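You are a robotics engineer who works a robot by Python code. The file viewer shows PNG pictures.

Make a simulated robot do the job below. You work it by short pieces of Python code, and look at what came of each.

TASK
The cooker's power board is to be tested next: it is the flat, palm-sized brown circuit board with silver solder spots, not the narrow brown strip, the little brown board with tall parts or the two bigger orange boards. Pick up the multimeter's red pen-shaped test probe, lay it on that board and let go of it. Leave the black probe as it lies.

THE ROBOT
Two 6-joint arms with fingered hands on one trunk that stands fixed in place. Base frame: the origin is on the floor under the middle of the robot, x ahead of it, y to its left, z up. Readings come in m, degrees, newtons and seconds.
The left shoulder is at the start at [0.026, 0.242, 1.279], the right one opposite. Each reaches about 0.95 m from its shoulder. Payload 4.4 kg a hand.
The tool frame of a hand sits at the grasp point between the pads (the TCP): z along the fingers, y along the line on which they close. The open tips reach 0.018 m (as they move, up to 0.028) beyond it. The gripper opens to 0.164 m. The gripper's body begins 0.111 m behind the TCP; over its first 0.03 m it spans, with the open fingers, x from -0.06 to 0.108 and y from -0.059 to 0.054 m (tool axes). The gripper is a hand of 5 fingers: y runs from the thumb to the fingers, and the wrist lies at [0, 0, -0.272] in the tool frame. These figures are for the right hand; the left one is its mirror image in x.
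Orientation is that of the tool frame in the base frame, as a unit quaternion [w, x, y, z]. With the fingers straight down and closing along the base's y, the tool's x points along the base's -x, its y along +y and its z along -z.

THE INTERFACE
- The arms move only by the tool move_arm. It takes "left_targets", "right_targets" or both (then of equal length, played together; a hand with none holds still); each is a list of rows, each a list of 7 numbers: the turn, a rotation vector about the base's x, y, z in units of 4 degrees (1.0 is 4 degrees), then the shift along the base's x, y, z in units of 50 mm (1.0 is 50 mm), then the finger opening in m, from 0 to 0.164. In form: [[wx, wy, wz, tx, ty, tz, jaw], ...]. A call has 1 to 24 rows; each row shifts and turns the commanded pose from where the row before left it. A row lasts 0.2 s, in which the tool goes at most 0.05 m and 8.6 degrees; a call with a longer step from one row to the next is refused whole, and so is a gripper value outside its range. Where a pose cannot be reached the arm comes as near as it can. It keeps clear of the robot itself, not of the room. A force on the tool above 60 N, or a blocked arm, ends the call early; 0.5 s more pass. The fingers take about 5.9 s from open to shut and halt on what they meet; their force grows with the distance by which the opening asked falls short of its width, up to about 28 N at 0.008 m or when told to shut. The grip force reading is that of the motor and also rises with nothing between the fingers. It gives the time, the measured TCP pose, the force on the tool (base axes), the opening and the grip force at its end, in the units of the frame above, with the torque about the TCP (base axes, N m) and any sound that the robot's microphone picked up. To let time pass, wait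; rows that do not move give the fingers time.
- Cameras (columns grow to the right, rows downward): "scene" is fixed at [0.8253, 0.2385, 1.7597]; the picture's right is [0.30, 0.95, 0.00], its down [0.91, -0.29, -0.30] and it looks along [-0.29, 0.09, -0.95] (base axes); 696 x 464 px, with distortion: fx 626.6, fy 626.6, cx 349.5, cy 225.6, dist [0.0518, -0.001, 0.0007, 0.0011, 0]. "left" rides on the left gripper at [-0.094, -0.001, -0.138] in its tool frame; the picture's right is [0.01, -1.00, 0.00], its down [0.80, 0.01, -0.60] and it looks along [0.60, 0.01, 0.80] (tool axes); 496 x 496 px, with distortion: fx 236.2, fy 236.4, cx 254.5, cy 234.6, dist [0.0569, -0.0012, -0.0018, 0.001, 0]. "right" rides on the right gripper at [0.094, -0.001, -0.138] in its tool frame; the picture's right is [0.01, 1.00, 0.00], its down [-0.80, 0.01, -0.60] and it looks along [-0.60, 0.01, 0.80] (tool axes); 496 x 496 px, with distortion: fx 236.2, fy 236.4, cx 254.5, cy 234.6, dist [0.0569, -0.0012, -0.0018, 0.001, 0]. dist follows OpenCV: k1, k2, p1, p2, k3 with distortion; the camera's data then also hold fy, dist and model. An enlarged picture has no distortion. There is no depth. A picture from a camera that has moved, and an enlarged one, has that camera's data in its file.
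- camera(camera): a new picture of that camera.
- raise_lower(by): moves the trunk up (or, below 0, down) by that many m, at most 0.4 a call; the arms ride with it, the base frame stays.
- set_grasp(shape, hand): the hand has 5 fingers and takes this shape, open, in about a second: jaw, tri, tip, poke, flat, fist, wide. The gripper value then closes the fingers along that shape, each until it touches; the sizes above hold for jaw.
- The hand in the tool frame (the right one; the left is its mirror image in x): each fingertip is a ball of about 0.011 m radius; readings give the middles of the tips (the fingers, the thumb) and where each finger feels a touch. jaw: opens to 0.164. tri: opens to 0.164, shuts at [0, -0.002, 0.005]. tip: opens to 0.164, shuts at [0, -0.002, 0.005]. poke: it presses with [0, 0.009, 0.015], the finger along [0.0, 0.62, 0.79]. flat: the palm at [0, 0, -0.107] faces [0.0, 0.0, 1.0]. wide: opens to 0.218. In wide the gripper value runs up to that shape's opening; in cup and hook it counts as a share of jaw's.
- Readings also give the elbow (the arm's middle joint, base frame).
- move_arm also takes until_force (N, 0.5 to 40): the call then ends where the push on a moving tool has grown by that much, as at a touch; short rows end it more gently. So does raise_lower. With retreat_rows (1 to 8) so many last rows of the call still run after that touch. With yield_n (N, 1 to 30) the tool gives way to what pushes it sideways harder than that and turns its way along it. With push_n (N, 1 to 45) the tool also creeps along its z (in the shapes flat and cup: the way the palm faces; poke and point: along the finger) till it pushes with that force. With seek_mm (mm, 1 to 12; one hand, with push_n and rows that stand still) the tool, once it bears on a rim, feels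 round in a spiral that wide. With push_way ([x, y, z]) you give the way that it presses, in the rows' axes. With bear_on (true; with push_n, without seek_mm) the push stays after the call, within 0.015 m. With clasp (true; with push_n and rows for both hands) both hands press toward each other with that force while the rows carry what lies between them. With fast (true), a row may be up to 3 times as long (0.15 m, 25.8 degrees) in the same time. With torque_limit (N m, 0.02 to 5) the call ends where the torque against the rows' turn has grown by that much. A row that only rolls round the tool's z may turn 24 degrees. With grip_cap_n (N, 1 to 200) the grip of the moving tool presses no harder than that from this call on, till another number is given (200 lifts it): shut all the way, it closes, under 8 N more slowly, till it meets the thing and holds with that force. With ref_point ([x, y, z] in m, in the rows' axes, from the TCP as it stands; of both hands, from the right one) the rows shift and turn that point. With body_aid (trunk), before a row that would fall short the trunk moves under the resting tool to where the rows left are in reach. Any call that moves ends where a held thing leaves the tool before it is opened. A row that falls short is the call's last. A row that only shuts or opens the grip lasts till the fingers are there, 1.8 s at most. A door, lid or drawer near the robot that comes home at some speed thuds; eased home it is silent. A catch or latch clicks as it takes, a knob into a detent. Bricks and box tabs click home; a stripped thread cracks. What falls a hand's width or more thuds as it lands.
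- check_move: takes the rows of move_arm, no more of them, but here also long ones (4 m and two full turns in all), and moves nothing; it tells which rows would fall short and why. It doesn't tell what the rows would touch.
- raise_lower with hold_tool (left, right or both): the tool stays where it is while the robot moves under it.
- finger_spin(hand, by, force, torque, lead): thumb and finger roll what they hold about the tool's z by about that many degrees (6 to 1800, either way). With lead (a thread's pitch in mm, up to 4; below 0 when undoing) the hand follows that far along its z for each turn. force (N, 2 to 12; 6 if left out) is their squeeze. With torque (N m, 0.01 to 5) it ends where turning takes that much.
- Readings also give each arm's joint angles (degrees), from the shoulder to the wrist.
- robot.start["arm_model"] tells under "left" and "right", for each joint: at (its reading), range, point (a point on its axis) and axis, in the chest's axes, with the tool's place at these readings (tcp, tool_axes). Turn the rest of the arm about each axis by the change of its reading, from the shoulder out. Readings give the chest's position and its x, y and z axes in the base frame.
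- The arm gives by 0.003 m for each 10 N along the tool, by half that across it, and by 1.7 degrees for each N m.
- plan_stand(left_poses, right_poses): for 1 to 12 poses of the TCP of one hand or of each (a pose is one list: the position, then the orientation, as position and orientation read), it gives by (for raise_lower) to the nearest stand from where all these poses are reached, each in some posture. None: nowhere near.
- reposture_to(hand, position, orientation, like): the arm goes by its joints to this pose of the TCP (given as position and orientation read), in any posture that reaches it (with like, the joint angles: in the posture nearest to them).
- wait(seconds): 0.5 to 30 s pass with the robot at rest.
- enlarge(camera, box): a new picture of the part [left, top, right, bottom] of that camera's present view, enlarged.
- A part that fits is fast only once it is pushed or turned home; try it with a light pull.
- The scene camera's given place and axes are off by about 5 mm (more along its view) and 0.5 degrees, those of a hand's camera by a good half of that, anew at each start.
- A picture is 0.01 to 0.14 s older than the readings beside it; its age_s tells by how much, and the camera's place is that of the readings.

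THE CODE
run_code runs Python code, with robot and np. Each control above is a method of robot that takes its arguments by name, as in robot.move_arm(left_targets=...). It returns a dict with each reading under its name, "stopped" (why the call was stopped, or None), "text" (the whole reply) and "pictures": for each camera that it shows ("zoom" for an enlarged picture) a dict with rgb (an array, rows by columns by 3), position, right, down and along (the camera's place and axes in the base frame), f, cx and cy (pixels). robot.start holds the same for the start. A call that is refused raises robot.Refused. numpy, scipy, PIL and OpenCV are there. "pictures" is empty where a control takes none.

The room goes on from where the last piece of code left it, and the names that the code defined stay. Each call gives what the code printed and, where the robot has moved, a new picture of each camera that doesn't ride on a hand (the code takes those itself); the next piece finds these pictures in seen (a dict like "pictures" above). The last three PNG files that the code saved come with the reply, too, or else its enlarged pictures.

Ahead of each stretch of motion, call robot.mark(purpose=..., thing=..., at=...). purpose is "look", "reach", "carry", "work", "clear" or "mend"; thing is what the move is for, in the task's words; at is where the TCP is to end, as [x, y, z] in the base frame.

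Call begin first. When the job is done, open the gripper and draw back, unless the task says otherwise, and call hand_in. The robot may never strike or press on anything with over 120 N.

Request:
begin()

```text
The code runs in /workdir/runs/start0.
time: 0.0
left_position: [0.3744, 0.4327, 0.9496]
left_orientation: [-0.001, -0.001, 1.0, -0.001]
left_wrist_force: [-0.1, 0.5, -0.6]
left_ft_torque: [0.0, -0.02, -0.01]
left_grip_width: 0.1638
left_grasp_force: 0.1
left_shape: jaw
left_fingertips: [[-0.0427, 0.0934, 0.0063], [-0.0141, 0.0928, 0.0061], [0.0138, 0.0926, 0.0056], [0.0436, 0.0933, 0.0053], [-0.0001, -0.097, 0.003]]
left_joint angles: [6.4, 67.3, 0.0, 120.2, 72.7, -105.7, 120.7]
left_elbow: [0.0792, 0.5672, 1.1439]
right_position: [0.6606, -0.2413, 0.9607]
right_orientation: [-0.001, -0.001, 1.0, -0.001]
right_wrist_force: [0.8, -0.2, 0.0]
right_ft_torque: [-0.01, 0.01, -0.01]
right_grip_width: 0.1642
right_grasp_force: 0.1
right_shape: jaw
right_fingertips: [[0.0427, 0.0929, 0.0077], [0.014, 0.0933, 0.0071], [-0.0148, 0.0926, 0.0064], [-0.0433, 0.0925, 0.007], [0.0002, -0.0959, 0.0039]]
right_joint angles: [56.5, 16.2, 0.0, 61.7, 18.5, -115.7, -80.7]
right_elbow: [0.352, -0.2853, 1.1225]
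trunk travel left (down, up): [-0.531, 0.211]
chest position: [0.0115, 0.0025, 1.2788]
chest axes: [[0.9998, 0.0, -0.0193], [0.0, 1.0, -0.0021], [0.0193, 0.0021, 0.9998]]
at 0 s; pictures: scene
```

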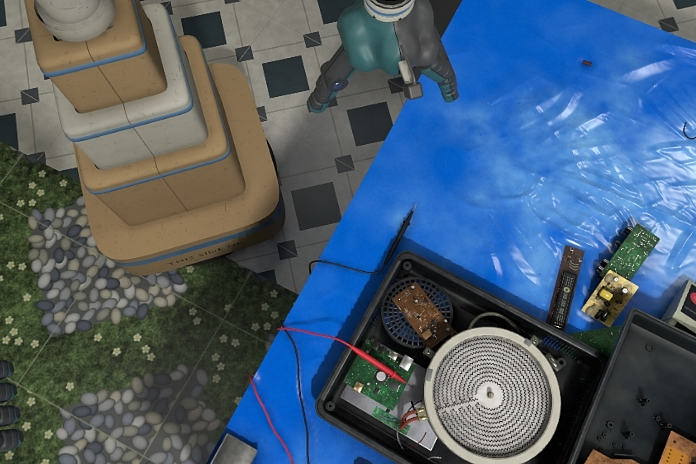

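```python
from PIL import Image
import cv2, json
print(robot.start.keys())
print(robot.start['arm_model'])
p=robot.start['pictures']['scene']
print({k:v for k,v in p.items() if k!='rgb'})
def save(pic,name,s=1):
    im=Image.fromarray(pic['rgb'])
    if s!=1: im=im.resize((int(im.width*s),int(im.height*s)),Image.LANCZOS)
    im.save(name)
z=robot.enlarge(camera='scene',box=[270,240,510,464])['pictures']['zoom']
print({k:v for k,v in z.items() if k!='rgb'}, z['rgb'].shape)
save(z,'z1.png')
L0=robot.camera(camera='left')['pictures']['left']
R0=robot.camera(camera='right')['pictures']['right']
print({k:v for k,v in L0.items() if k!='rgb'})
print({k:v for k,v in R0.items() if k!='rgb'})
save(L0,'L0.png',2);save(R0,'R0.png',2)
```

```text
dict_keys(['stopped', 'text', 'time', 'left_position', 'left_orientation', 'left_wrist_force', 'left_ft_torque', 'left_grip_width', 'left_grasp_force', 'left_shape', 'left_fingertips', 'left_joint angles', 'left_elbow', 'right_position', 'right_orientation', 'right_wrist_force', 'right_ft_torque', 'right_grip_width', 'right_grasp_force', 'right_shape', 'right_fingertips', 'right_joint angles', 'right_elbow', 'trunk travel left (down, up)', 'chest position', 'chest axes', 'pictures', 'arm_model'])
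{'left': {'at': [6.4, 67.32, 0.0, 120.18, 72.72, -105.69, 120.67], 'range': [[-66.0, 170.0], [-23.0, 147.0], [0.0, 0.0], [2.0, 144.0], [-164.0, 164.0], [-115.0, 115.0], [-172.0, 172.0]], 'point': [[0.012, 0.1677, 0.0014], [0.0144, 0.2397, 0.0017], [0.0222, 0.3375, -0.0385], [0.0711, 0.5648, -0.1289], [0.1743, 0.5374, -0.1072], [0.3566, 0.4282, -0.0433], [0.3578, 0.4283, -0.0983]], 'axis': [[0.0019, -0.9547, -0.2975], [0.9931, -0.0331, 0.1126], [0.0, 0.0, 0.0], [0.0913, -0.385, -0.9184], [-0.8214, 0.4923, -0.288], [-0.5105, -0.8598, -0.0137], [-0.0228, -0.0024, 0.9997]], 'slides': [False, False, False, False, False, False, False], 'tcp': [0.3628, 0.4288, -0.3152], 'tool_axes': [[-0.9997, 0.0006, -0.0228], [0.0006, 1.0, 0.0024], [0.0228, 0.0024, -0.9997]]}, 'right': {'at': [56.5, 16.2, 0.0, 61.75, 18.51, -115.73, -80.68], 'range': [[-66.0, 170.0], [-23.0, 147.0], [0.0, 0.0], [2.0, 144.0], [-164.0, 164.0], [-115.0, 115.0], [-172.0, 172.0]], 'point': [[0.012, -0.1731, 0.0007], [0.0297, -0.2423, 0.0098], [0.1185, -0.2577, -0.0462], [0.3426, -0.2862, -0.152], [0.449, -0.2784, -0.1305], [0.6439, -0.2458, -0.0294], [0.6452, -0.2457, -0.0844]], 'axis': [[-0.0018, -0.956, 0.2935], [-0.547, -0.2448, -0.8006], [0.0, 0.0, 0.0], [0.0127, -0.9586, 0.2844], [0.8781, 0.1468, 0.4555], [0.1639, -0.9865, 0.0019], [0.0239, 0.0021, -0.9997]], 'slides': [False, False, False, False, False, False, False], 'tcp': [0.6504, -0.2452, -0.3013], 'tool_axes': [[-0.9997, -0.0019, -0.0239], [-0.0019, 1.0, 0.002], [0.0239, 0.0021, -0.9997]]}}
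{'position': array([0.8253, 0.2385, 1.7597]), 'right': array([0.3041, 0.9526, 0.    ]), 'down': array([ 0.9074, -0.2897, -0.3046]), 'along': array([-0.2902,  0.0926, -0.9525]), 'f': 626.6, 'cx': 349.5, 'cy': 225.6, 'fy': 626.6, 'dist': array([ 0.0518, -0.001 ,  0.0007,  0.0011,  0.    ]), 'model': 'radial', 'age_s': 0.077}
{'position': array([0.8253, 0.2385, 1.7597]), 'right': array([0.3041, 0.9526, 0.    ]), 'down': array([ 0.9074, -0.2897, -0.3046]), 'along': array([-0.2902,  0.0926, -0.9525]), 'f': 1297.4, 'cx': 264.7, 'cy': -29.8, 'age_s': 0.077} (460, 696, 3)
{'position': array([0.4687, 0.4311, 1.0886]), 'right': array([-0.0136, -0.9999,  0.0027]), 'down': array([-0.7989,  0.0124,  0.6014]), 'along': array([-0.6013,  0.006 , -0.799 ]), 'f': 236.2, 'cx': 254.5, 'cy': 234.6, 'fy': 236.4, 'dist': array([ 0.0569, -0.0012, -0.0018,  0.001 ,  0.    ]), 'model': 'radial', 'age_s': 0.079}
{'position': array([ 0.5676, -0.2418,  1.0982]), 'right': array([-0.0139,  0.9999, -0.0034]), 'down': array([0.8012, 0.0132, 0.5983]), 'along': array([ 0.5982,  0.0055, -0.8013]), 'f': 236.2, 'cx': 254.5, 'cy': 234.6, 'fy': 236.4, 'dist': array([ 0.0569, -0.0012, -0.0018,  0.001 ,  0.    ]), 'model': 'radial', 'age_s': 0.079}
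at 0 s; pictures: z1.png, L0.png, R0.png
```

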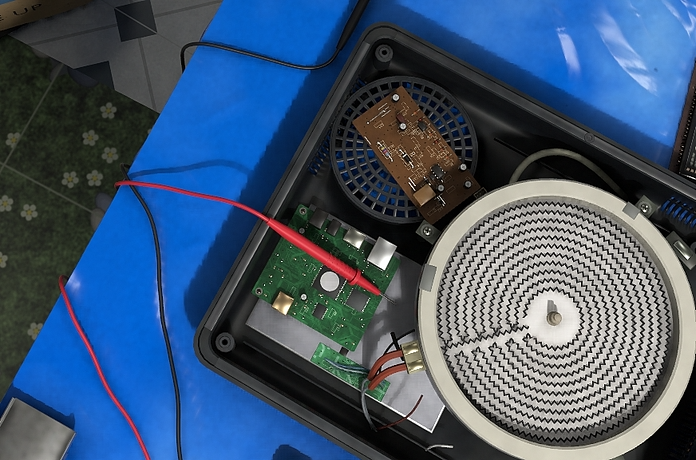

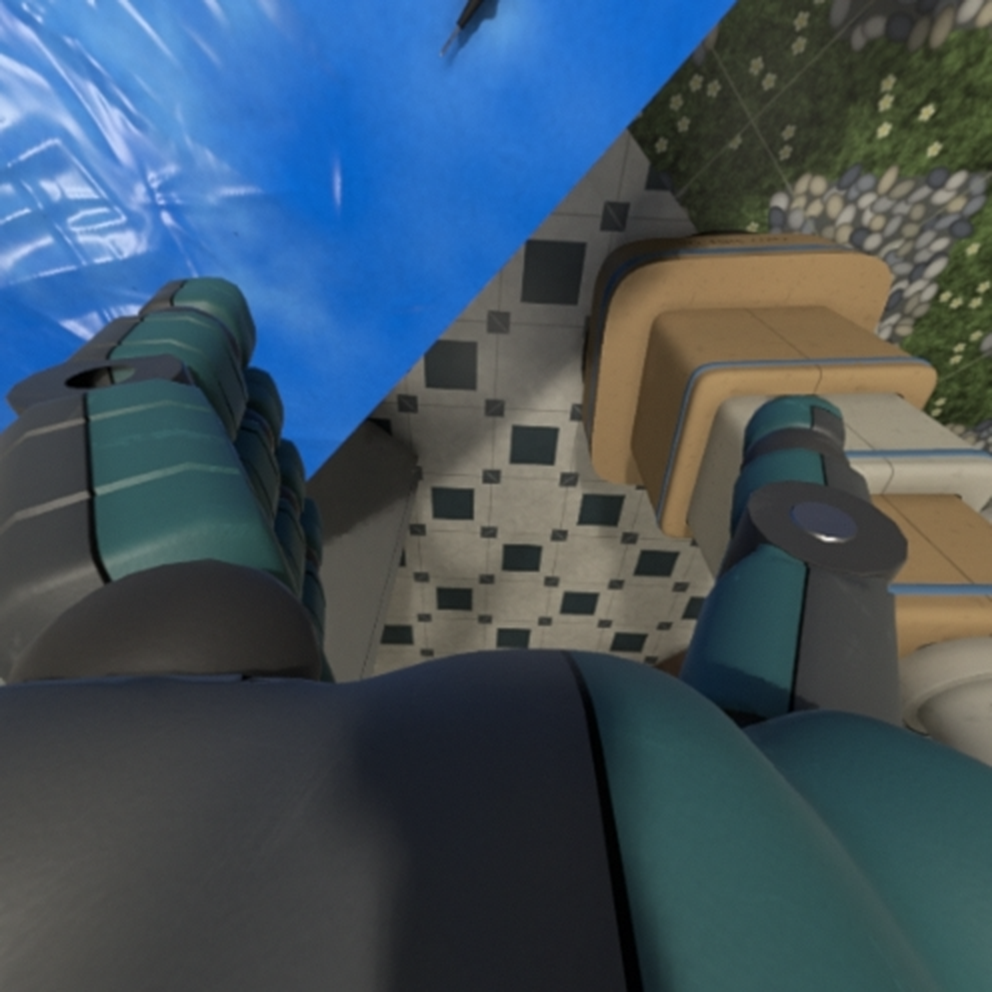

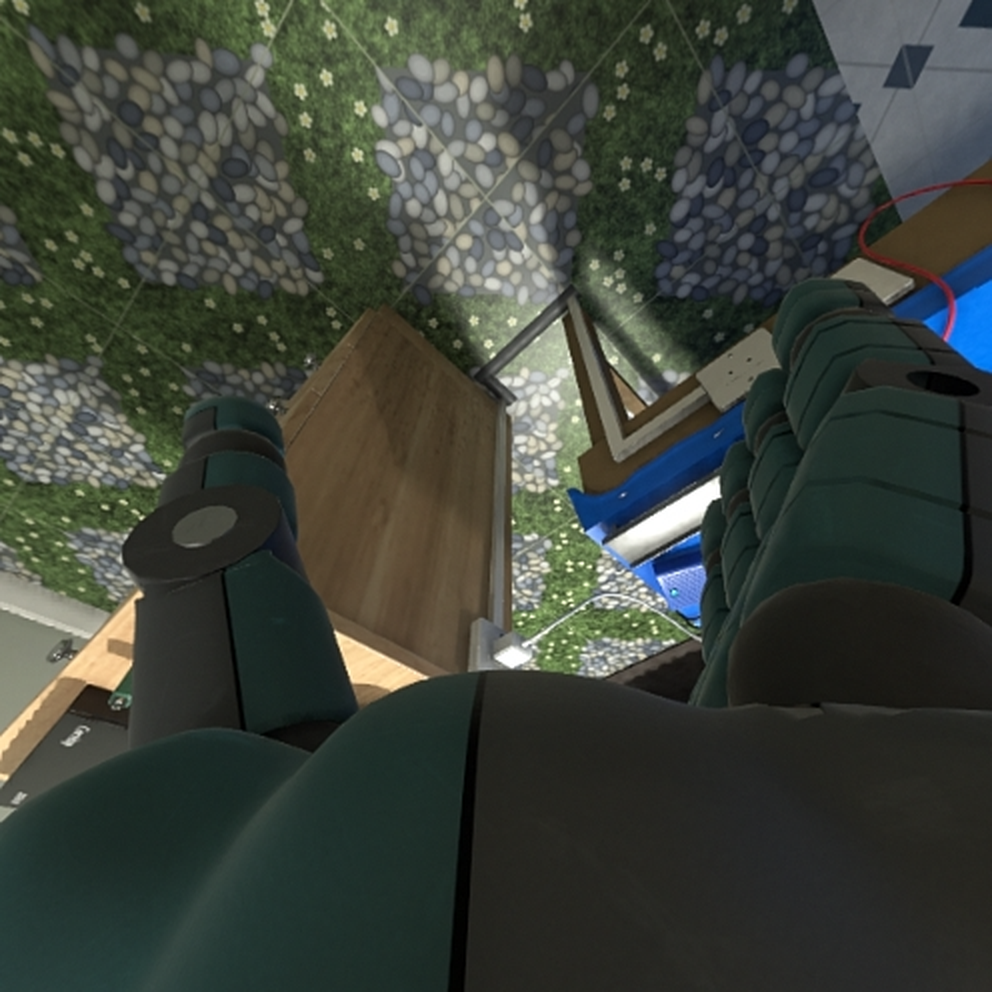

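```python
S0=robot.start['pictures']['scene']
zA=robot.enlarge(camera='scene',box=[360,270,480,350])['pictures']['zoom']
zB=robot.enlarge(camera='scene',box=[315,328,435,408])['pictures']['zoom']
zC=robot.enlarge(camera='scene',box=[516,214,696,334])['pictures']['zoom']
save(zA,'zA.png',1.5);save(zB,'zB.png',1.5);save(zC,'zC.png',1.5)
for z in (zA,zB,zC): print({k:v for k,v in z.items() if k in('f','cx','cy')}, z['rgb'].shape)
```

```text
{'f': 3606.1, 'cx': -56.4, 'cy': -254.6} (460, 696, 3)
{'f': 3628.5, 'cx': 200.8, 'cy': -591.5} (460, 696, 3)
{'f': 2414.1, 'cx': -627.1, 'cy': 44.6} (460, 696, 3)
at 0 s; pictures: zA.png, zB.png, zC.png
```

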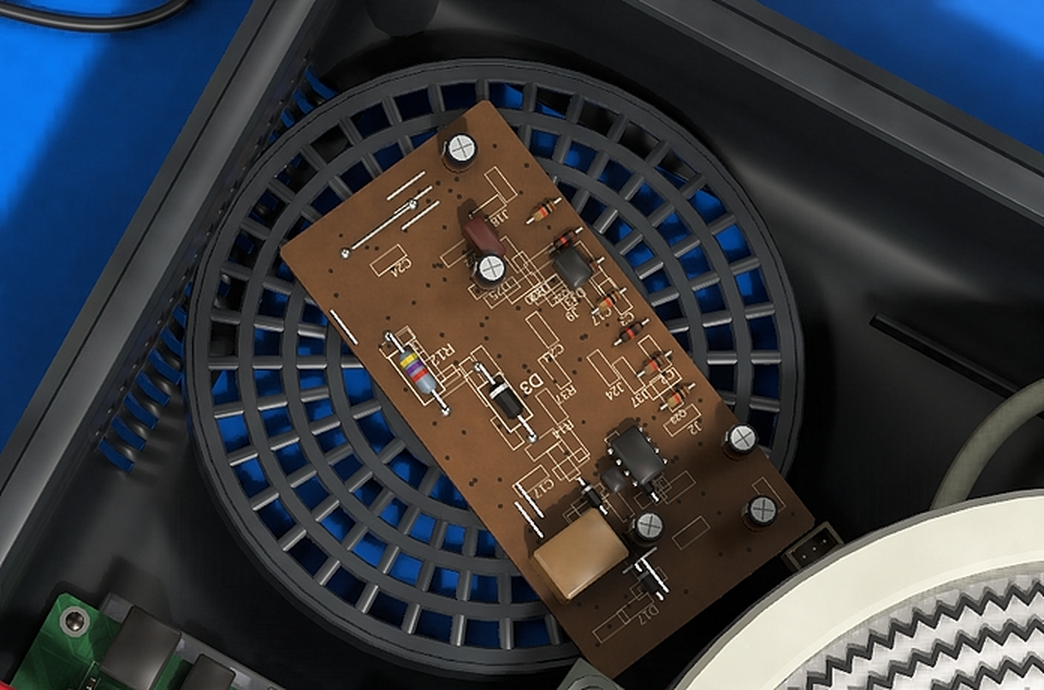

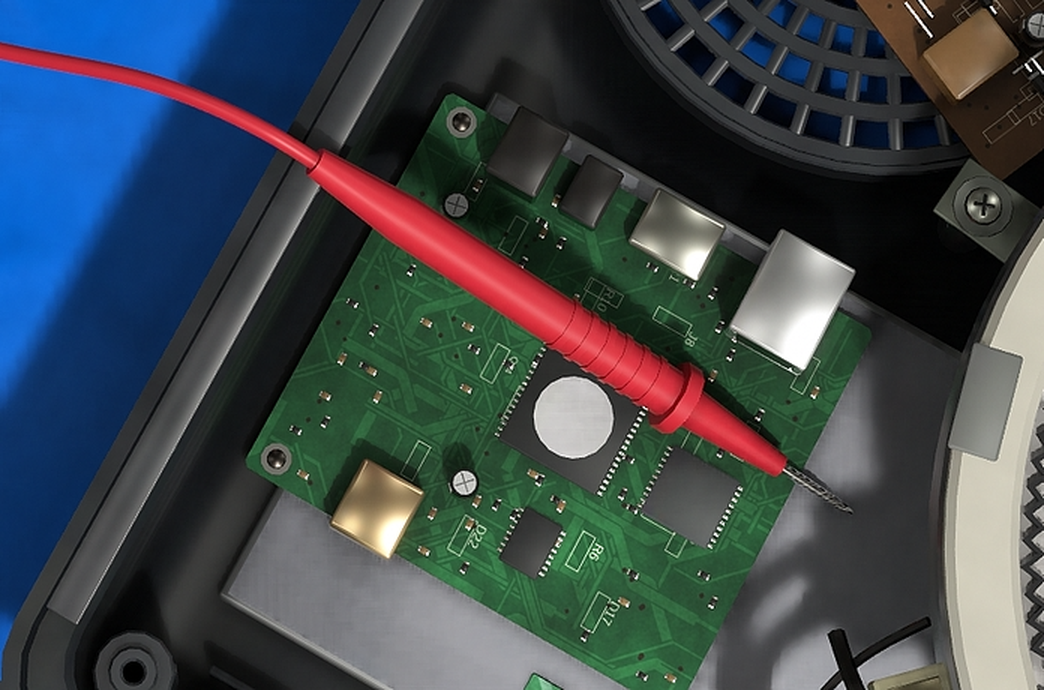

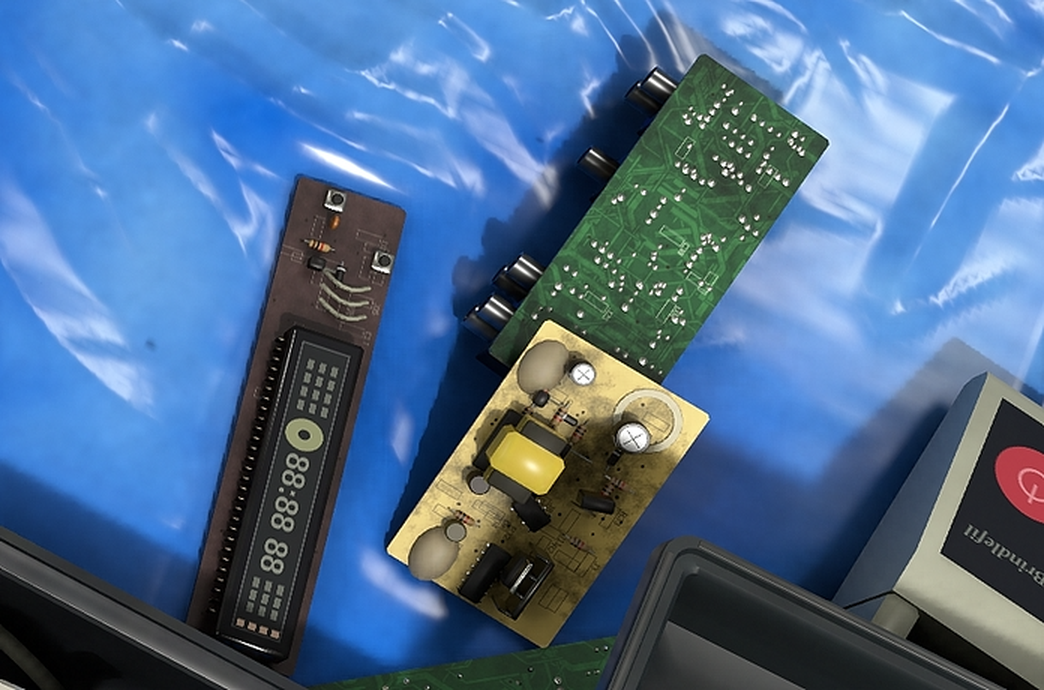

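```python
zD=robot.enlarge(camera='scene',box=[561,374,696,464])['pictures']['zoom']
zE=robot.enlarge(camera='scene',box=[436,0,696,173])['pictures']['zoom']
zF=robot.enlarge(camera='scene',box=[456,304,696,464])['pictures']['zoom']
save(zD,'zD.png',1.5);save(zE,'zE.png',1.5);save(zF,'zF.png',1.5)
for z in (zD,zE,zF): print({k:v for k,v in z.items() if k in('f','cx','cy')}, z['rgb'].shape)
```

```text
{'f': 3218.0, 'cx': -1059.3, 'cy': -747.0} (460, 696, 3)
{'f': 1673.7, 'cx': -221.5, 'cy': 598.2} (460, 696, 3)
{'f': 1810.5, 'cx': -296.1, 'cy': -222.4} (460, 696, 3)
at 0 s; pictures: zD.png, zE.png, zF.png
```

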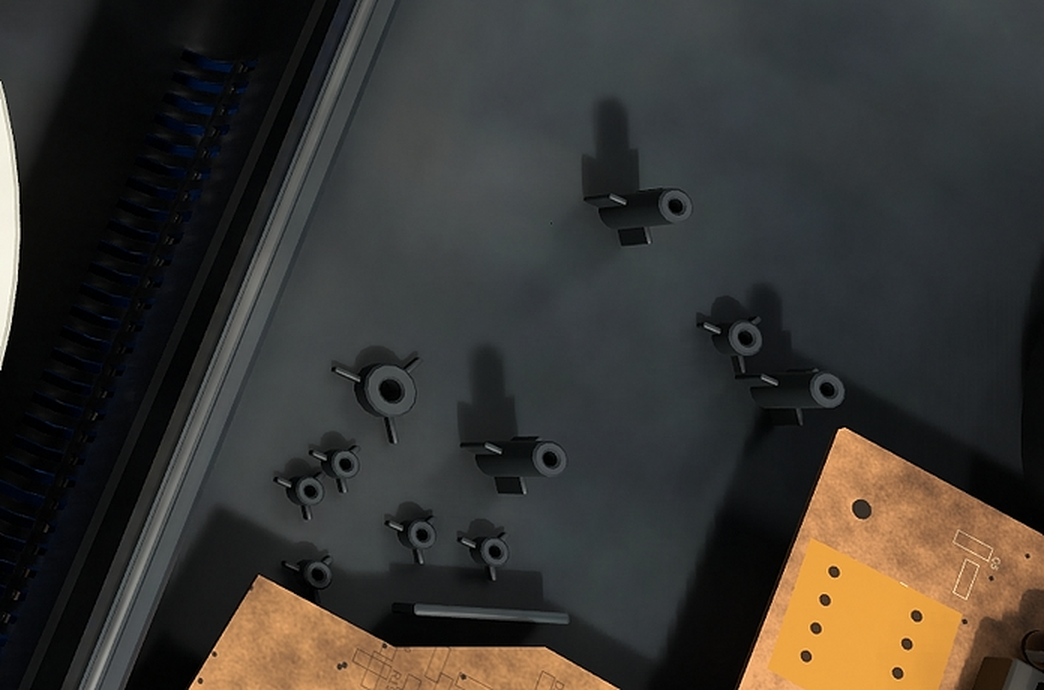

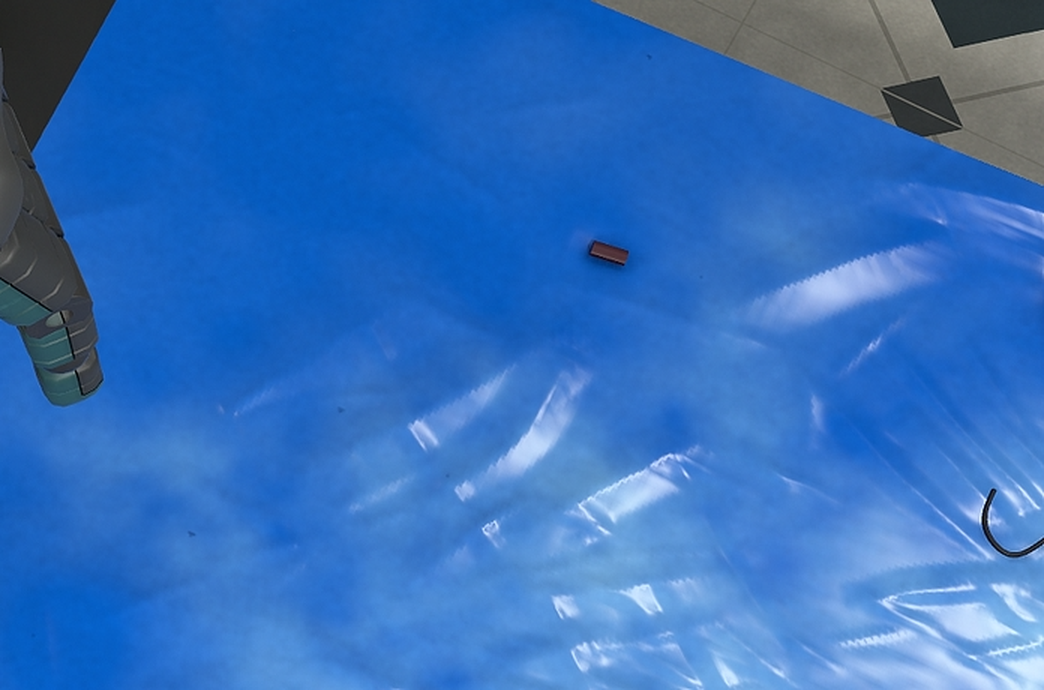

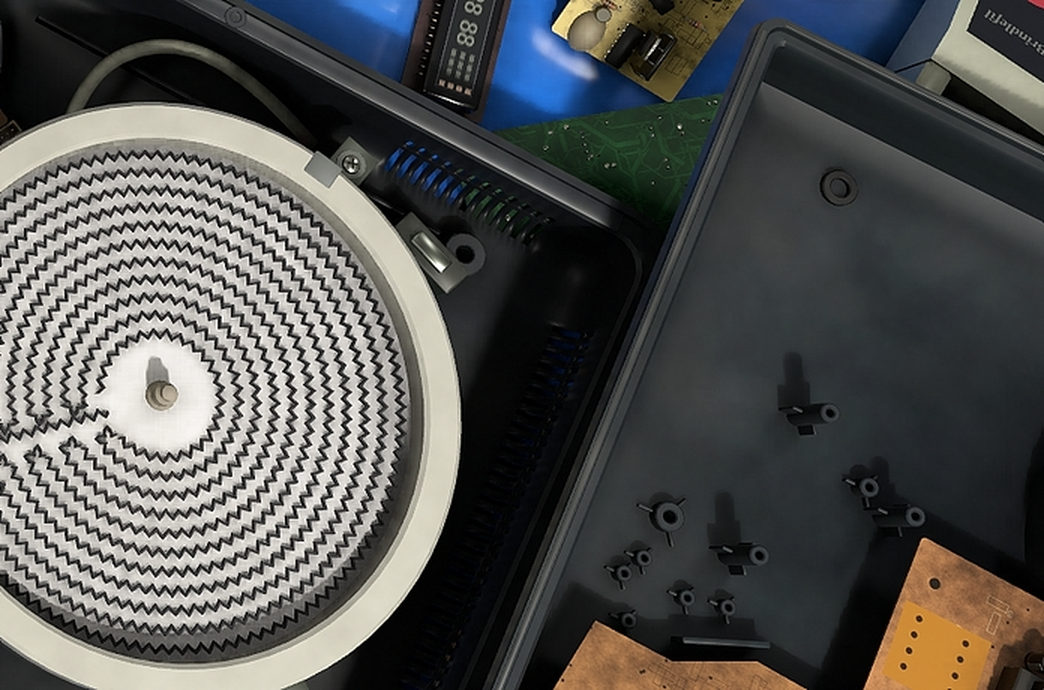

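```python
from scipy.spatial.transform import Rotation as Rot
def ray(p,u,v):
    fy=p.get('fy',p['f'])
    if 'dist' in p and p['dist'] is not None:
        K=np.array([[p['f'],0,p['cx']],[0,fy,p['cy']],[0,0,1]])
        x,y=cv2.undistortPoints(np.array([[[u,v]]],float),K,np.array(p['dist'],float))[0,0]
    else: x,y=(u-p['cx'])/p['f'],(v-p['cy'])/fy
    d=np.array(p['along'])+x*np.array(p['right'])+y*np.array(p['down'])
    return np.array(p['position']),d/np.linalg.norm(d)
def onz(p,u,v,z):
    o,d=ray(p,u,v); return o+d*(z-o[2])/d[2]
def proj(p,X):
    X=np.array(X,float)-p['position']
    c=np.array([X@p['right'],X@p['down'],X@p['along']])
    x,y=c[0]/c[2],c[1]/c[2]
    if 'dist' in p and p['dist'] is not None:
        k1,k2,p1,p2,k3=p['dist'];r2=x*x+y*y;s=1+k1*r2+k2*r2*r2
        x,y=x*s+2*p1*x*y+p2*(r2+2*x*x),y*s+p1*(r2+2*y*y)+2*p2*x*y
    return np.array([p['cx']+p['f']*x,p['cy']+p.get('fy',p['f'])*y])
def tri(*rays):
    A=np.zeros((3,3));b=np.zeros(3)
    for o,d in rays:
        M=np.eye(3)-np.outer(d,d);A+=M;b+=M@o
    X=np.linalg.solve(A,b)
    return X,[float(np.linalg.norm(np.cross(X-o,d))) for o,d in rays]
np.set_printoptions(precision=4,suppress=True)
zG=robot.enlarge(camera='scene',box=[350,190,470,270])['pictures']['zoom']
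zH=robot.enlarge(camera='left',box=[190,0,274,84])['pictures']['zoom']
zI=robot.enlarge(camera='right',box=[376,60,496,200])['pictures']['zoom']
save(zG,'zG.png');save(zH,'zH.png');save(zI,'zI.png')
for z in (zG,zH,zI): print({k:v for k,v in z.items() if k in('f','cx','cy')}, z['rgb'].shape)
print(tri(ray(S0,414,205),ray(L0,221.5,26.5)))
```

```text
{'f': 3602.4, 'cx': 1.1, 'cy': 204.5} (460, 696, 3)
{'f': 1431.5, 'cx': 381.0, 'cy': 1364.6} (496, 496, 3)
{'f': 872.8, 'cx': -388.9, 'cy': 615.6} (496, 496, 3)
(array([0.4918, 0.4714, 0.6698]), [0.0015251716059785892, 0.0015251716059783247])
at 0 s; pictures: zG.png, zH.png, zI.png
```

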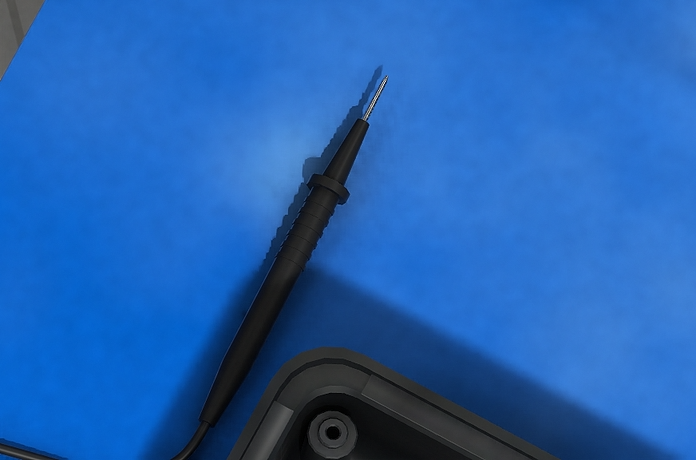

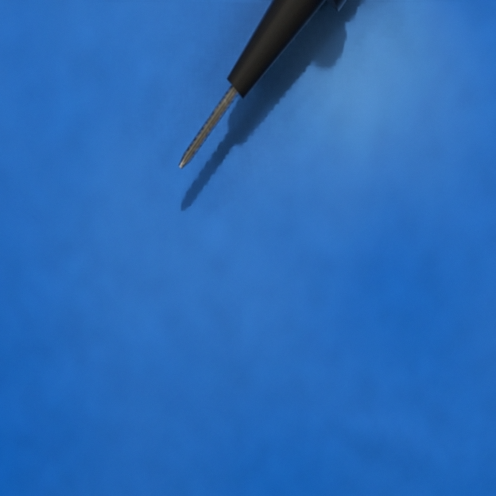

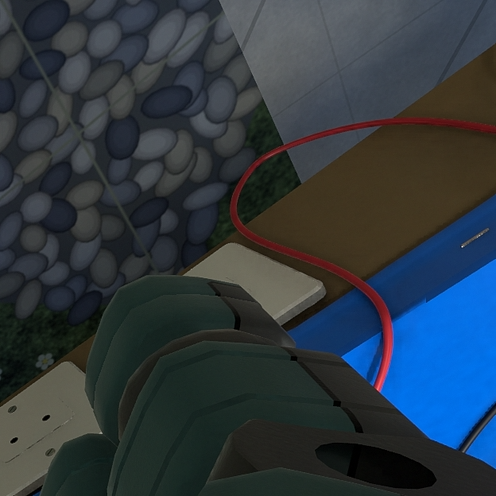

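```python
print(tri(ray(zG,387,75),ray(zH,180,168)))
print(tri(ray(zG,363,121),ray(zH,236,88)))
print('shadow',tri(ray(zG,380,65),ray(zH,182,211)))
for h in (0.668,0.70,0.72):
    print('h',h)
    for n,(u,v) in dict(rear=(318,165),collar=(678,398),nose=(783,464),tip=(852,513)).items():
        print(n,onz(zB,u/1.5,v/1.5,h))
    for n,(u,v) in dict(a=(486,99),b=(280,249),c=(612,679),d=(817,522)).items():
        print(n,onz(zA,u/1.5,v/1.5,h))
print('black',[onz(zG,u,v,0.672) for u,v in [(387,75),(363,121),(328,188),(207,423)]])
print('edge',[onz(S0,u,v,0.665) for u,v in [(460,0),(310,280),(210,460)]])
```

```text
(array([0.4906, 0.4747, 0.6741]), [0.00027607285372813846, 0.0002760728537282473])
(array([0.5036, 0.4613, 0.6767]), [0.0005841608302624283, 0.0005841608302624157])
shadow (array([0.4835, 0.476 , 0.6637]), [0.0002161294090301472, 0.00021612940903011107])
h 0.668
rear [0.7024 0.2812 0.668 ]
collar [0.7668 0.3346 0.668 ]
nose [0.7849 0.35   0.668 ]
tip [0.7978 0.3597 0.668 ]
a [0.6275 0.425  0.668 ]
b [0.6442 0.3744 0.668 ]
c [0.7465 0.4094 0.668 ]
d [0.7297 0.4593 0.668 ]
h 0.7
rear [0.706  0.2799 0.7   ]
collar [0.7685 0.3317 0.7   ]
nose [0.7861 0.3467 0.7   ]
tip [0.7986 0.3562 0.7   ]
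a [0.6333 0.4195 0.7   ]
b [0.6495 0.3704 0.7   ]
c [0.7488 0.4044 0.7   ]
d [0.7325 0.4529 0.7   ]
h 0.72
rear [0.7083 0.2791 0.72  ]
collar [0.7696 0.33   0.72  ]
nose [0.7869 0.3447 0.72  ]
tip [0.7991 0.354  0.72  ]
a [0.637  0.4161 0.72  ]
b [0.6529 0.368  0.72  ]
c [0.7502 0.4013 0.72  ]
d [0.7342 0.4488 0.72  ]
black [array([0.49  , 0.4754, 0.672 ]), array([0.5024, 0.4629, 0.672 ]), array([0.5202, 0.4448, 0.672 ]), array([0.5813, 0.3835, 0.672 ])]
edge [array([0.0971, 0.709 , 0.665 ]), array([0.5674, 0.2468, 0.665 ]), array([0.8035, 0.0073, 0.665 ])]
at 0 s; pictures: none, as the robot has not moved
```

```python
def Rtool(yaw,pitch=0,roll=0):
    # yaw: heading of -x_tool; pitch>0: fingers point outward along heading; roll about heading
    R0=np.diag([-1.,1,-1])
    return (Rot.from_euler('z',yaw,degrees=True)*Rot.from_euler('y',-pitch,degrees=True)*Rot.from_euler('x',roll,degrees=True)).as_matrix()@R0
def quat(R):
    q=Rot.from_matrix(R).as_quat(); return [float(q[3]),float(q[0]),float(q[1]),float(q[2])]
def Rq(q): return Rot.from_quat([q[1],q[2],q[3],q[0]]).as_matrix()
def pose(p,R): return [float(x) for x in p]+quat(R)
for pit in (-22,-10,0,10,20,30):
  for roll in (0,-20):
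    R=Rtool(39.5,pit,roll)
    r=robot.plan_stand(left_poses=[pose([0.742,0.309,0.72],R)])
    print(pit,roll,R[:,2],r['text'])
for pit in (-10,0,10,20,30):
    r=robot.plan_stand(left_poses=[pose([0.68,0.408,0.70],Rtool(19,pit))])
    print('place',pit,r['text'])
```

```text
-22 0 [-0.2891 -0.2383 -0.9272] by: None
-22 -20 [-0.0541 -0.4878 -0.8713] by: None
-10 0 [-0.134  -0.1105 -0.9848] by: None
-10 -20 [ 0.0916 -0.3677 -0.9254] by: None
0 0 [ 0.  0. -1.] by: None
0 -20 [ 0.2176 -0.2639 -0.9397] by: -0.4
10 0 [ 0.134   0.1105 -0.9848] by: -0.3
10 -20 [ 0.3435 -0.1601 -0.9254] by: -0.4
20 0 [ 0.2639  0.2176 -0.9397] by: -0.3
20 -20 [ 0.4655 -0.0595 -0.883 ] by: -0.4
30 0 [ 0.3858  0.318  -0.866 ] by: -0.3
30 -20 [ 0.5801  0.0349 -0.8138] by: -0.3
place -10 by: None
place 0 by: None
place 10 by: -0.3
place 20 by: -0.3
place 30 by: -0.2
at 0 s; pictures: scene
```

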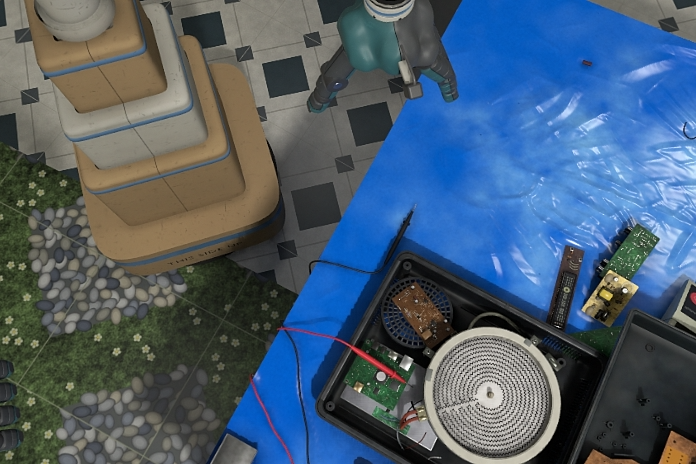

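```python
from scipy.optimize import least_squares
AM=robot.start['arm_model']['left']
CP0=np.array(robot.start['chest position']);CA0=np.array(robot.start['chest axes']).T
def fk(q,cp=CP0,ca=CA0):
    R=np.eye(3);t=np.zeros(3);pts=[]
    for i in range(7):
        ax=np.array(AM['axis'][i]);p=np.array(AM['point'][i])
        pts.append(cp+ca@(R@p+t))
        if np.linalg.norm(ax)<.5: continue
        Ri=Rot.from_rotvec(ax/np.linalg.norm(ax)*np.radians(q[i]-AM['at'][i])).as_matrix()
        t=t+R@(p-Ri@p);R=R@Ri
    return cp+ca@(R@np.array(AM['tcp'])+t),ca@R@np.array(AM['tool_axes']).T,np.array(pts)
print(fk(AM['at'])[:2])
idx=[0,1,3,4,5,6];lo=np.array(AM['range'])[idx,0];hi=np.array(AM['range'])[idx,1]
def ik(p,R,dz=0,q0=[60,30,0,60,20,-90,120]):
    def f(x):
        q=np.zeros(7);q[idx]=x;P,Q,_=fk(q,CP0+[0,0,dz])
        return np.r_[(P-p)*1000,np.degrees(Rot.from_matrix(Q@R.T).as_rotvec())*3]
    s=least_squares(f,np.clip(np.array(q0,float)[idx],lo+1,hi-1),bounds=(lo,hi))
    q=np.zeros(7);q[idx]=s.x
    return q,np.linalg.norm(s.fun)
for dz in (-0.15,-0.2,-0.25,-0.3,-0.35):
  for roll in (0,15):
    out=[]
    for pit in (-5,0,5,10,15,20,30):
        q,e=ik(np.array([0.742,0.309,0.72]),Rtool(39.5,pit,roll),dz)
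        out.append('%d: e%.0f el%.0f w%.0f'%(pit,e,q[3],q[5]))
    print(dz,roll,out)
print('cabinet',onz(R0,187,155,0),onz(R0,245,190,0))
```

```text
(array([0.3681, 0.4306, 0.9558]), array([[-0.9999,  0.0006,  0.0035],
       [ 0.0006,  1.    ,  0.0003],
       [-0.0035,  0.0003, -0.9999]]))
-0.15 0 ['-5: e30 el10 w-78', '0: e19 el10 w-77', '5: e9 el10 w-76', '10: e0 el19 w-78', '15: e0 el37 w-84', '20: e0 el46 w-84', '30: e0 el58 w-82']
-0.15 15 ['-5: e51 el10 w-81', '0: e42 el10 w-80', '5: e33 el10 w-79', '10: e24 el10 w-78', '15: e16 el10 w-77', '20: e8 el10 w-76', '30: e0 el28 w-81']
-0.2 0 ['-5: e25 el10 w-84', '0: e14 el10 w-82', '5: e4 el10 w-81', '10: e0 el31 w-89', '15: e0 el43 w-91', '20: e0 el52 w-91', '30: e0 el63 w-89']
-0.2 15 ['-5: e46 el10 w-87', '0: e37 el10 w-85', '5: e27 el10 w-84', '10: e18 el10 w-83', '15: e10 el10 w-82', '20: e2 el10 w-81', '30: e0 el39 w-90']
-0.25 0 ['-5: e22 el10 w-89', '0: e11 el10 w-87', '5: e0 el10 w-86', '10: e0 el36 w-96', '15: e0 el47 w-97', '20: e0 el55 w-97', '30: e0 el67 w-95']
-0.25 15 ['-5: e43 el10 w-91', '0: e33 el10 w-90', '5: e24 el10 w-89', '10: e15 el10 w-88', '15: e6 el10 w-87', '20: e0 el23 w-92', '30: e0 el44 w-96']
-0.3 0 ['-5: e20 el10 w-93', '0: e10 el10 w-92', '5: e0 el18 w-94', '10: e0 el38 w-101', '15: e0 el49 w-102', '20: e0 el57 w-103', '30: e0 el68 w-101']
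-0.3 15 ['-5: e42 el10 w-96', '0: e32 el10 w-95', '5: e22 el10 w-93', '10: e13 el10 w-92', '15: e4 el10 w-91', '20: e0 el28 w-98', '30: e0 el48 w-101']
-0.35 0 ['-5: e21 el10 w-97', '0: e10 el10 w-96', '5: e0 el14 w-96', '10: e0 el37 w-105', '15: e0 el48 w-106', '20: e0 el57 w-107', '30: e0 el69 w-105']
-0.35 15 ['-5: e42 el10 w-99', '0: e32 el10 w-98', '5: e23 el10 w-97', '10: e13 el10 w-96', '15: e4 el10 w-95', '20: e0 el29 w-103', '30: e0 el49 w-106']
cabinet [ 0.9365 -0.5513  0.    ] [ 1.1061 -0.2864  0.    ]
at 0 s; pictures: none, as the robot has not moved
```

```python
ST=dict(robot.start)
def upd(r):
    for k,v in r.items():
        if k!='pictures': ST[k]=v
    return r
def cur(): return np.array(ST['left_position'],float),Rq(ST['left_orientation'])
def show(r=None):
    r=r or ST
    for k in ('stopped','time','left_position','left_orientation','left_wrist_force','left_ft_torque','left_grip_width','left_grasp_force','left_fingertips','left_joint angles','chest position'):
        print(k,r.get(k))
    for k in r:
        if 'touch' in k or 'sound' in k: print(k,r[k])
def ease(t): return 0.5-0.5*np.cos(np.pi*t)
def rows_to(p1,R1,n,j1,j0=None,via=None,start=None):
    p0,R0_=start or cur(); p1=np.array(p1,float)
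    j0=min(ST['left_grip_width'],0.164) if j0 is None else j0
    rv=Rot.from_matrix(R1@R0_.T).as_rotvec(degrees=True)
    C=[p0]+[np.array(v,float) for v in (via or [])]+[p1]
    def bez(s):
        P=list(C)
        while len(P)>1: P=[a*(1-s)+b*s for a,b in zip(P,P[1:])]
        return P[0]
    rows=[]
    for i in range(n):
        a,b=ease(i/n),ease((i+1)/n)
        rows.append([float(x) for x in np.r_[rv*(b-a)/4,(bez(b)-bez(a))/0.05,j0+(j1-j0)*(i+1)/n]])
    return rows
P1=[0.61,0.345,1.0];RP1=Rtool(39.5,20)
print(ik(np.array(P1),RP1,0))
rows=rows_to(P1,RP1,14,0.09)
c=robot.check_move(left_targets=rows);print(c['text'])
```

```text
(array([  37.6279,   24.8839,    0.    ,   97.9465,   14.2223, -115.    ,
        136.6758]), np.float64(16.034269986932692))
left hand would fall short: row 5, 6, 7, 8, 9, 10, 11, 13 (row 5: joint 5 at its end (1 is at the shoulder); short by 0.012 m and 2.0 degrees; the last pose is in reach with the trunk moved by 0.05 m; with body_aid the robot looks for a place from which the rows are in reach)
left fingertips at the last pose, as now bent (base frame): [[0.581, 0.443, 1.013], [0.56, 0.426, 1.003], [0.54, 0.409, 0.993], [0.519, 0.392, 0.983], [0.67, 0.27, 1.0]]
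at 0 s; pictures: scene
```

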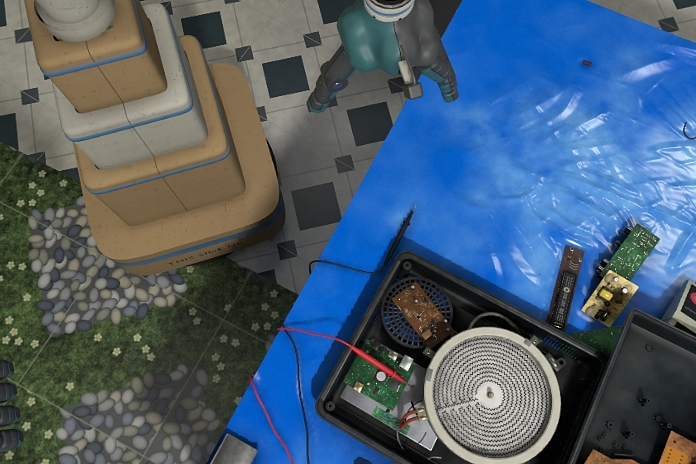

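```python
for z,pit in ((0.96,20),(0.96,25),(0.97,25),(0.98,28)):
    P1=[0.62,0.345,z];RP1=Rtool(39.5,pit)
    print(z,pit,ik(np.array(P1),RP1,0))
    rows=rows_to(P1,RP1,14,0.09)
    c=robot.check_move(left_targets=rows);print(c['text'][:200])
for dz in (-0.16,-0.18):
  for roll in (0,-10,-20):
    out=[]
    for pit in (-5,0,5,10,15):
        q,e=ik(np.array([0.745,0.311,0.71]),Rtool(39.5,pit,roll),dz)
        out.append('%d: e%.0f el%.0f w%.0f'%(pit,e,q[3],q[5]))
    print(dz,roll,out)
  print([ik(np.array([0.69,0.41,0.69]),Rtool(19,p),dz) for p in (10,30)])
```

```text
0.96 20 (array([  38.1941,   20.9668,    0.    ,   91.7827,    8.1449, -113.8353,
        134.441 ]), np.float64(4.614753594675495e-13))
left hand would fall short: row 6, 7, 8, 10 (row 6: joint 5 at its end (1 is at the shoulder); short by 0.029 m and 5.0 degrees; another posture of the arm reaches the last pose; with body_aid the rob
0.96 25 (array([  35.6649,   18.5898,    0.    ,   95.7719,    2.0526, -111.6837,
        133.0847]), np.float64(1.185306492513706e-10))
left hand would fall short: row 6, 7, 8 (row 6: joint 5 at its end (1 is at the shoulder); short by 0.02 m and 3.0 degrees; another posture of the arm reaches the last pose; with body_aid the robot lo
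0.97 25 (array([  36.5205,   19.0845,    0.    ,   96.1832,    2.5794, -112.9481,
        133.1692]), np.float64(1.2768535471812035e-12))
left hand would fall short: row 6, 7, 8, 10 (row 6: joint 5 at its end (1 is at the shoulder); short by 0.029 m and 5.0 degrees; another posture of the arm reaches the last pose; with body_aid the rob
0.98 28 (array([  35.8818,   18.0189,    0.    ,   98.7419,   -0.7249, -112.665 ,
        132.2139]), np.float64(2.5348662333779377e-13))
left hand would fall short: row 6, 7, 8, 10 (row 6: joint 5 at its end (1 is at the shoulder); short by 0.02 m and 3.0 degrees; another posture of the arm reaches the last pose; with body_aid the robo
-0.16 0 ['-5: e31 el10 w-78', '0: e21 el10 w-76', '5: e11 el10 w-75', '10: e1 el10 w-74', '15: e0 el34 w-82']
-0.16 -10 ['-5: e19 el10 w-76', '0: e8 el10 w-74', '5: e0 el23 w-78', '10: e0 el40 w-82', '15: e0 el49 w-82']
-0.16 -20 ['-5: e9 el10 w-74', '0: e0 el22 w-77', '5: e0 el39 w-79', '10: e0 el49 w-79', '15: e0 el57 w-78']
[(array([ 48.8082,  26.8409,   0.    ,  47.4591,  21.1679, -87.8488,
       104.5829]), np.float64(3.554718069917298e-13)), (array([ 31.2897,  24.9173,   0.    ,  75.4017,  13.6873, -77.98  ,
       111.7703]), np.float64(5.92748536151432e-12))]
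-0.18 0 ['-5: e29 el10 w-80', '0: e19 el10 w-79', '5: e8 el10 w-77', '10: e0 el21 w-81', '15: e0 el38 w-86']
-0.18 -10 ['-5: e17 el10 w-78', '0: e6 el10 w-77', '5: e0 el28 w-83', '10: e0 el42 w-85', '15: e0 el51 w-85']
-0.18 -20 ['-5: e6 el10 w-76', '0: e0 el28 w-81', '5: e0 el42 w-82', '10: e0 el52 w-82', '15: e0 el59 w-81']
[(array([ 49.1551,  27.5928,   0.    ,  50.0025,  21.6865, -90.7322,
       105.133 ]), np.float64(2.5517186303363406e-13)), (array([ 32.0067,  25.8614,   0.    ,  77.4656,  14.5129, -80.7481,
       112.1411]), np.float64(1.6589424422595365e-13))]
at 0 s; pictures: scene
```

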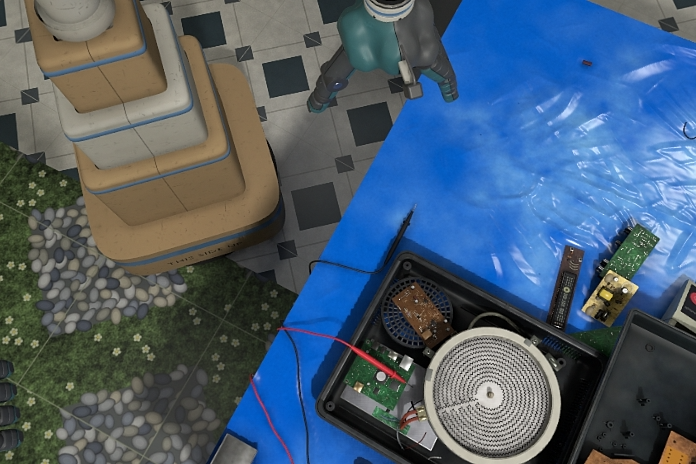

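```python
def simrows(rows,dz,q0=None,start=None):
    p,R=start or cur();q=np.array(q0 if q0 is not None else ST['left_joint angles'],float);out=[]
    for r in rows:
        p=p+np.array(r[3:6])*0.05;R=Rot.from_rotvec(np.array(r[:3])*4,degrees=True).as_matrix()@R
        q,e=ik(p,R,dz,q);out.append(np.r_[q,e])
    return np.array(out)
for z,pit,roll,via in ((0.95,22,-10,None),(0.95,22,-10,[[0.52,0.42,0.93]]),(0.95,22,0,[[0.52,0.42,0.93]]),(0.955,20,-10,[[0.53,0.42,0.92]])):
    P1=[0.63,0.345,z];RP1=Rtool(39.5,pit,roll)
    rows=rows_to(P1,RP1,14,0.09,via=via)
    o=simrows(rows,0);print(z,pit,roll,via,o[:,5].round(0),o[-1].round(0))
    c=robot.check_move(left_targets=rows);print(c['text'][:100])
```

```text
0.95 22 -10 None [-108. -108. -110. -111. -112. -112. -112. -112. -110. -109. -107. -105.
 -104. -104.] [  33.   25.    0.   96.   19. -104.  137.    0.]
every row is in reach
left fingertips at the last pose, as now bent (base frame): [[0.607, 0.445, 0.
0.95 22 -10 [[0.52, 0.42, 0.93]] [-108. -108. -109. -110. -110. -110. -110. -109. -108. -107. -106. -105.
 -104. -104.] [  33.   25.    0.   96.   19. -104.  137.    0.]
every row is in reach
left fingertips at the last pose, as now bent (base frame): [[0.607, 0.445, 0.
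0.95 22 0 [[0.52, 0.42, 0.93]] [-108. -109. -111. -113. -115. -115. -115. -115. -115. -114. -113. -112.
 -111. -111.] [  38.   19.    0.   91.    5. -111.  134.    0.]
left hand would fall short: row 7 (row 7: joint 5 at its end (1 is at the shoulder); short by 0.011 
0.955 20 -10 [[0.53, 0.42, 0.92]] [-108. -109. -110. -110. -111. -110. -110. -109. -108. -107. -106. -106.
 -105. -105.] [  34.   26.    0.   95.   21. -105.  137.    0.]
every row is in reach
left fingertips at the last pose, as now bent (base frame): [[0.607, 0.445, 0.
at 0 s; pictures: scene
```

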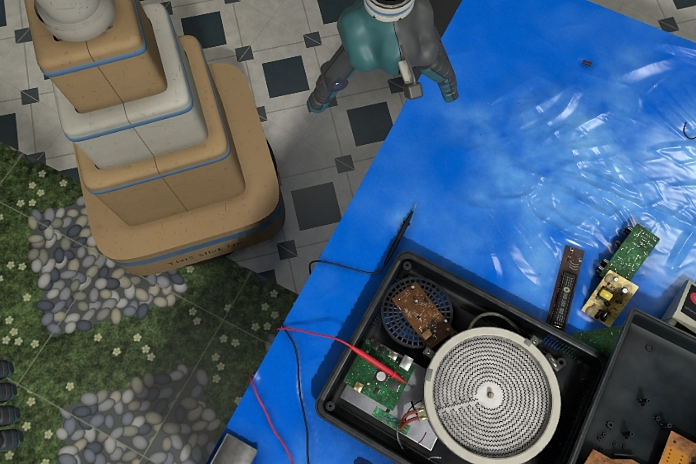

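```python
zS1=robot.enlarge(camera='scene',box=[300,240,480,360])['pictures']['zoom']
zS2=robot.enlarge(camera='scene',box=[300,344,480,464])['pictures']['zoom']
zS3=robot.enlarge(camera='scene',box=[420,300,600,420])['pictures']['zoom']
zS4=robot.enlarge(camera='scene',box=[200,250,440,410])['pictures']['zoom']
P1=[0.63,0.345,0.95];RP1=Rtool(39.5,22,-10)
robot.mark(purpose='reach',thing='red test probe',at=[0.745,0.311,0.715])
r=upd(robot.set_grasp(shape='tip',hand='left'));show(r)
r=upd(robot.move_arm(left_targets=rows_to(P1,RP1,14,0.09)));show(r)
L1=robot.camera(camera='left')['pictures']['left'];save(L1,'L1.png',2)
print({k:v for k,v in L1.items() if k!='rgb'})
```

```text
stopped None
time 0.9
left_position [0.3743, 0.4322, 0.9494]
left_orientation [-0.002, -0.001, 1.0, -0.002]
left_wrist_force [0.2, 0.5, 0.0]
left_ft_torque [0.03, -0.01, 0.01]
left_grip_width 0.1638
left_grasp_force 0.0
left_fingertips [[-0.0427, 0.0934, 0.0063], [-0.0141, 0.0928, 0.0061], [0.0138, 0.0926, 0.0056], [0.0436, 0.0933, 0.0053], [-0.0001, -0.097, 0.003]]
left_joint angles [6.5, 67.1, 0.0, 120.1, 72.7, -105.9, 120.7]
chest position [0.0115, 0.0024, 1.2788]
stopped None
time 4.9
left_position [0.6272, 0.3459, 0.9528]
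left_orientation [0.209, -0.311, 0.927, -0.014]
left_wrist_force [-0.3, -0.2, 0.2]
left_ft_torque [-0.03, 0.03, -0.03]
left_grip_width 0.0894
left_grasp_force 0.0
left_fingertips [[-0.0421, 0.0565, 0.0059], [-0.0128, 0.056, 0.0063], [0.014, 0.0557, 0.0055], [0.0426, 0.0557, 0.0061], [0.0005, -0.0591, 0.004]]
left_joint angles [31.9, 26.0, 0.0, 99.6, 19.1, -105.9, 137.4]
chest position [0.0124, 0.0016, 1.2776]
{'position': array([0.641 , 0.3848, 1.1159]), 'right': array([ 0.5635, -0.8125,  0.1497]), 'down': array([-0.8177, -0.5227,  0.2412]), 'along': array([-0.1177, -0.2584, -0.9588]), 'f': 236.2, 'cx': 254.5, 'cy': 234.6, 'fy': 236.4, 'dist': array([ 0.0569, -0.0012, -0.0018,  0.001 ,  0.    ]), 'model': 'radial', 'age_s': 0.083}
at 5 s; pictures: scene, L1.png
```

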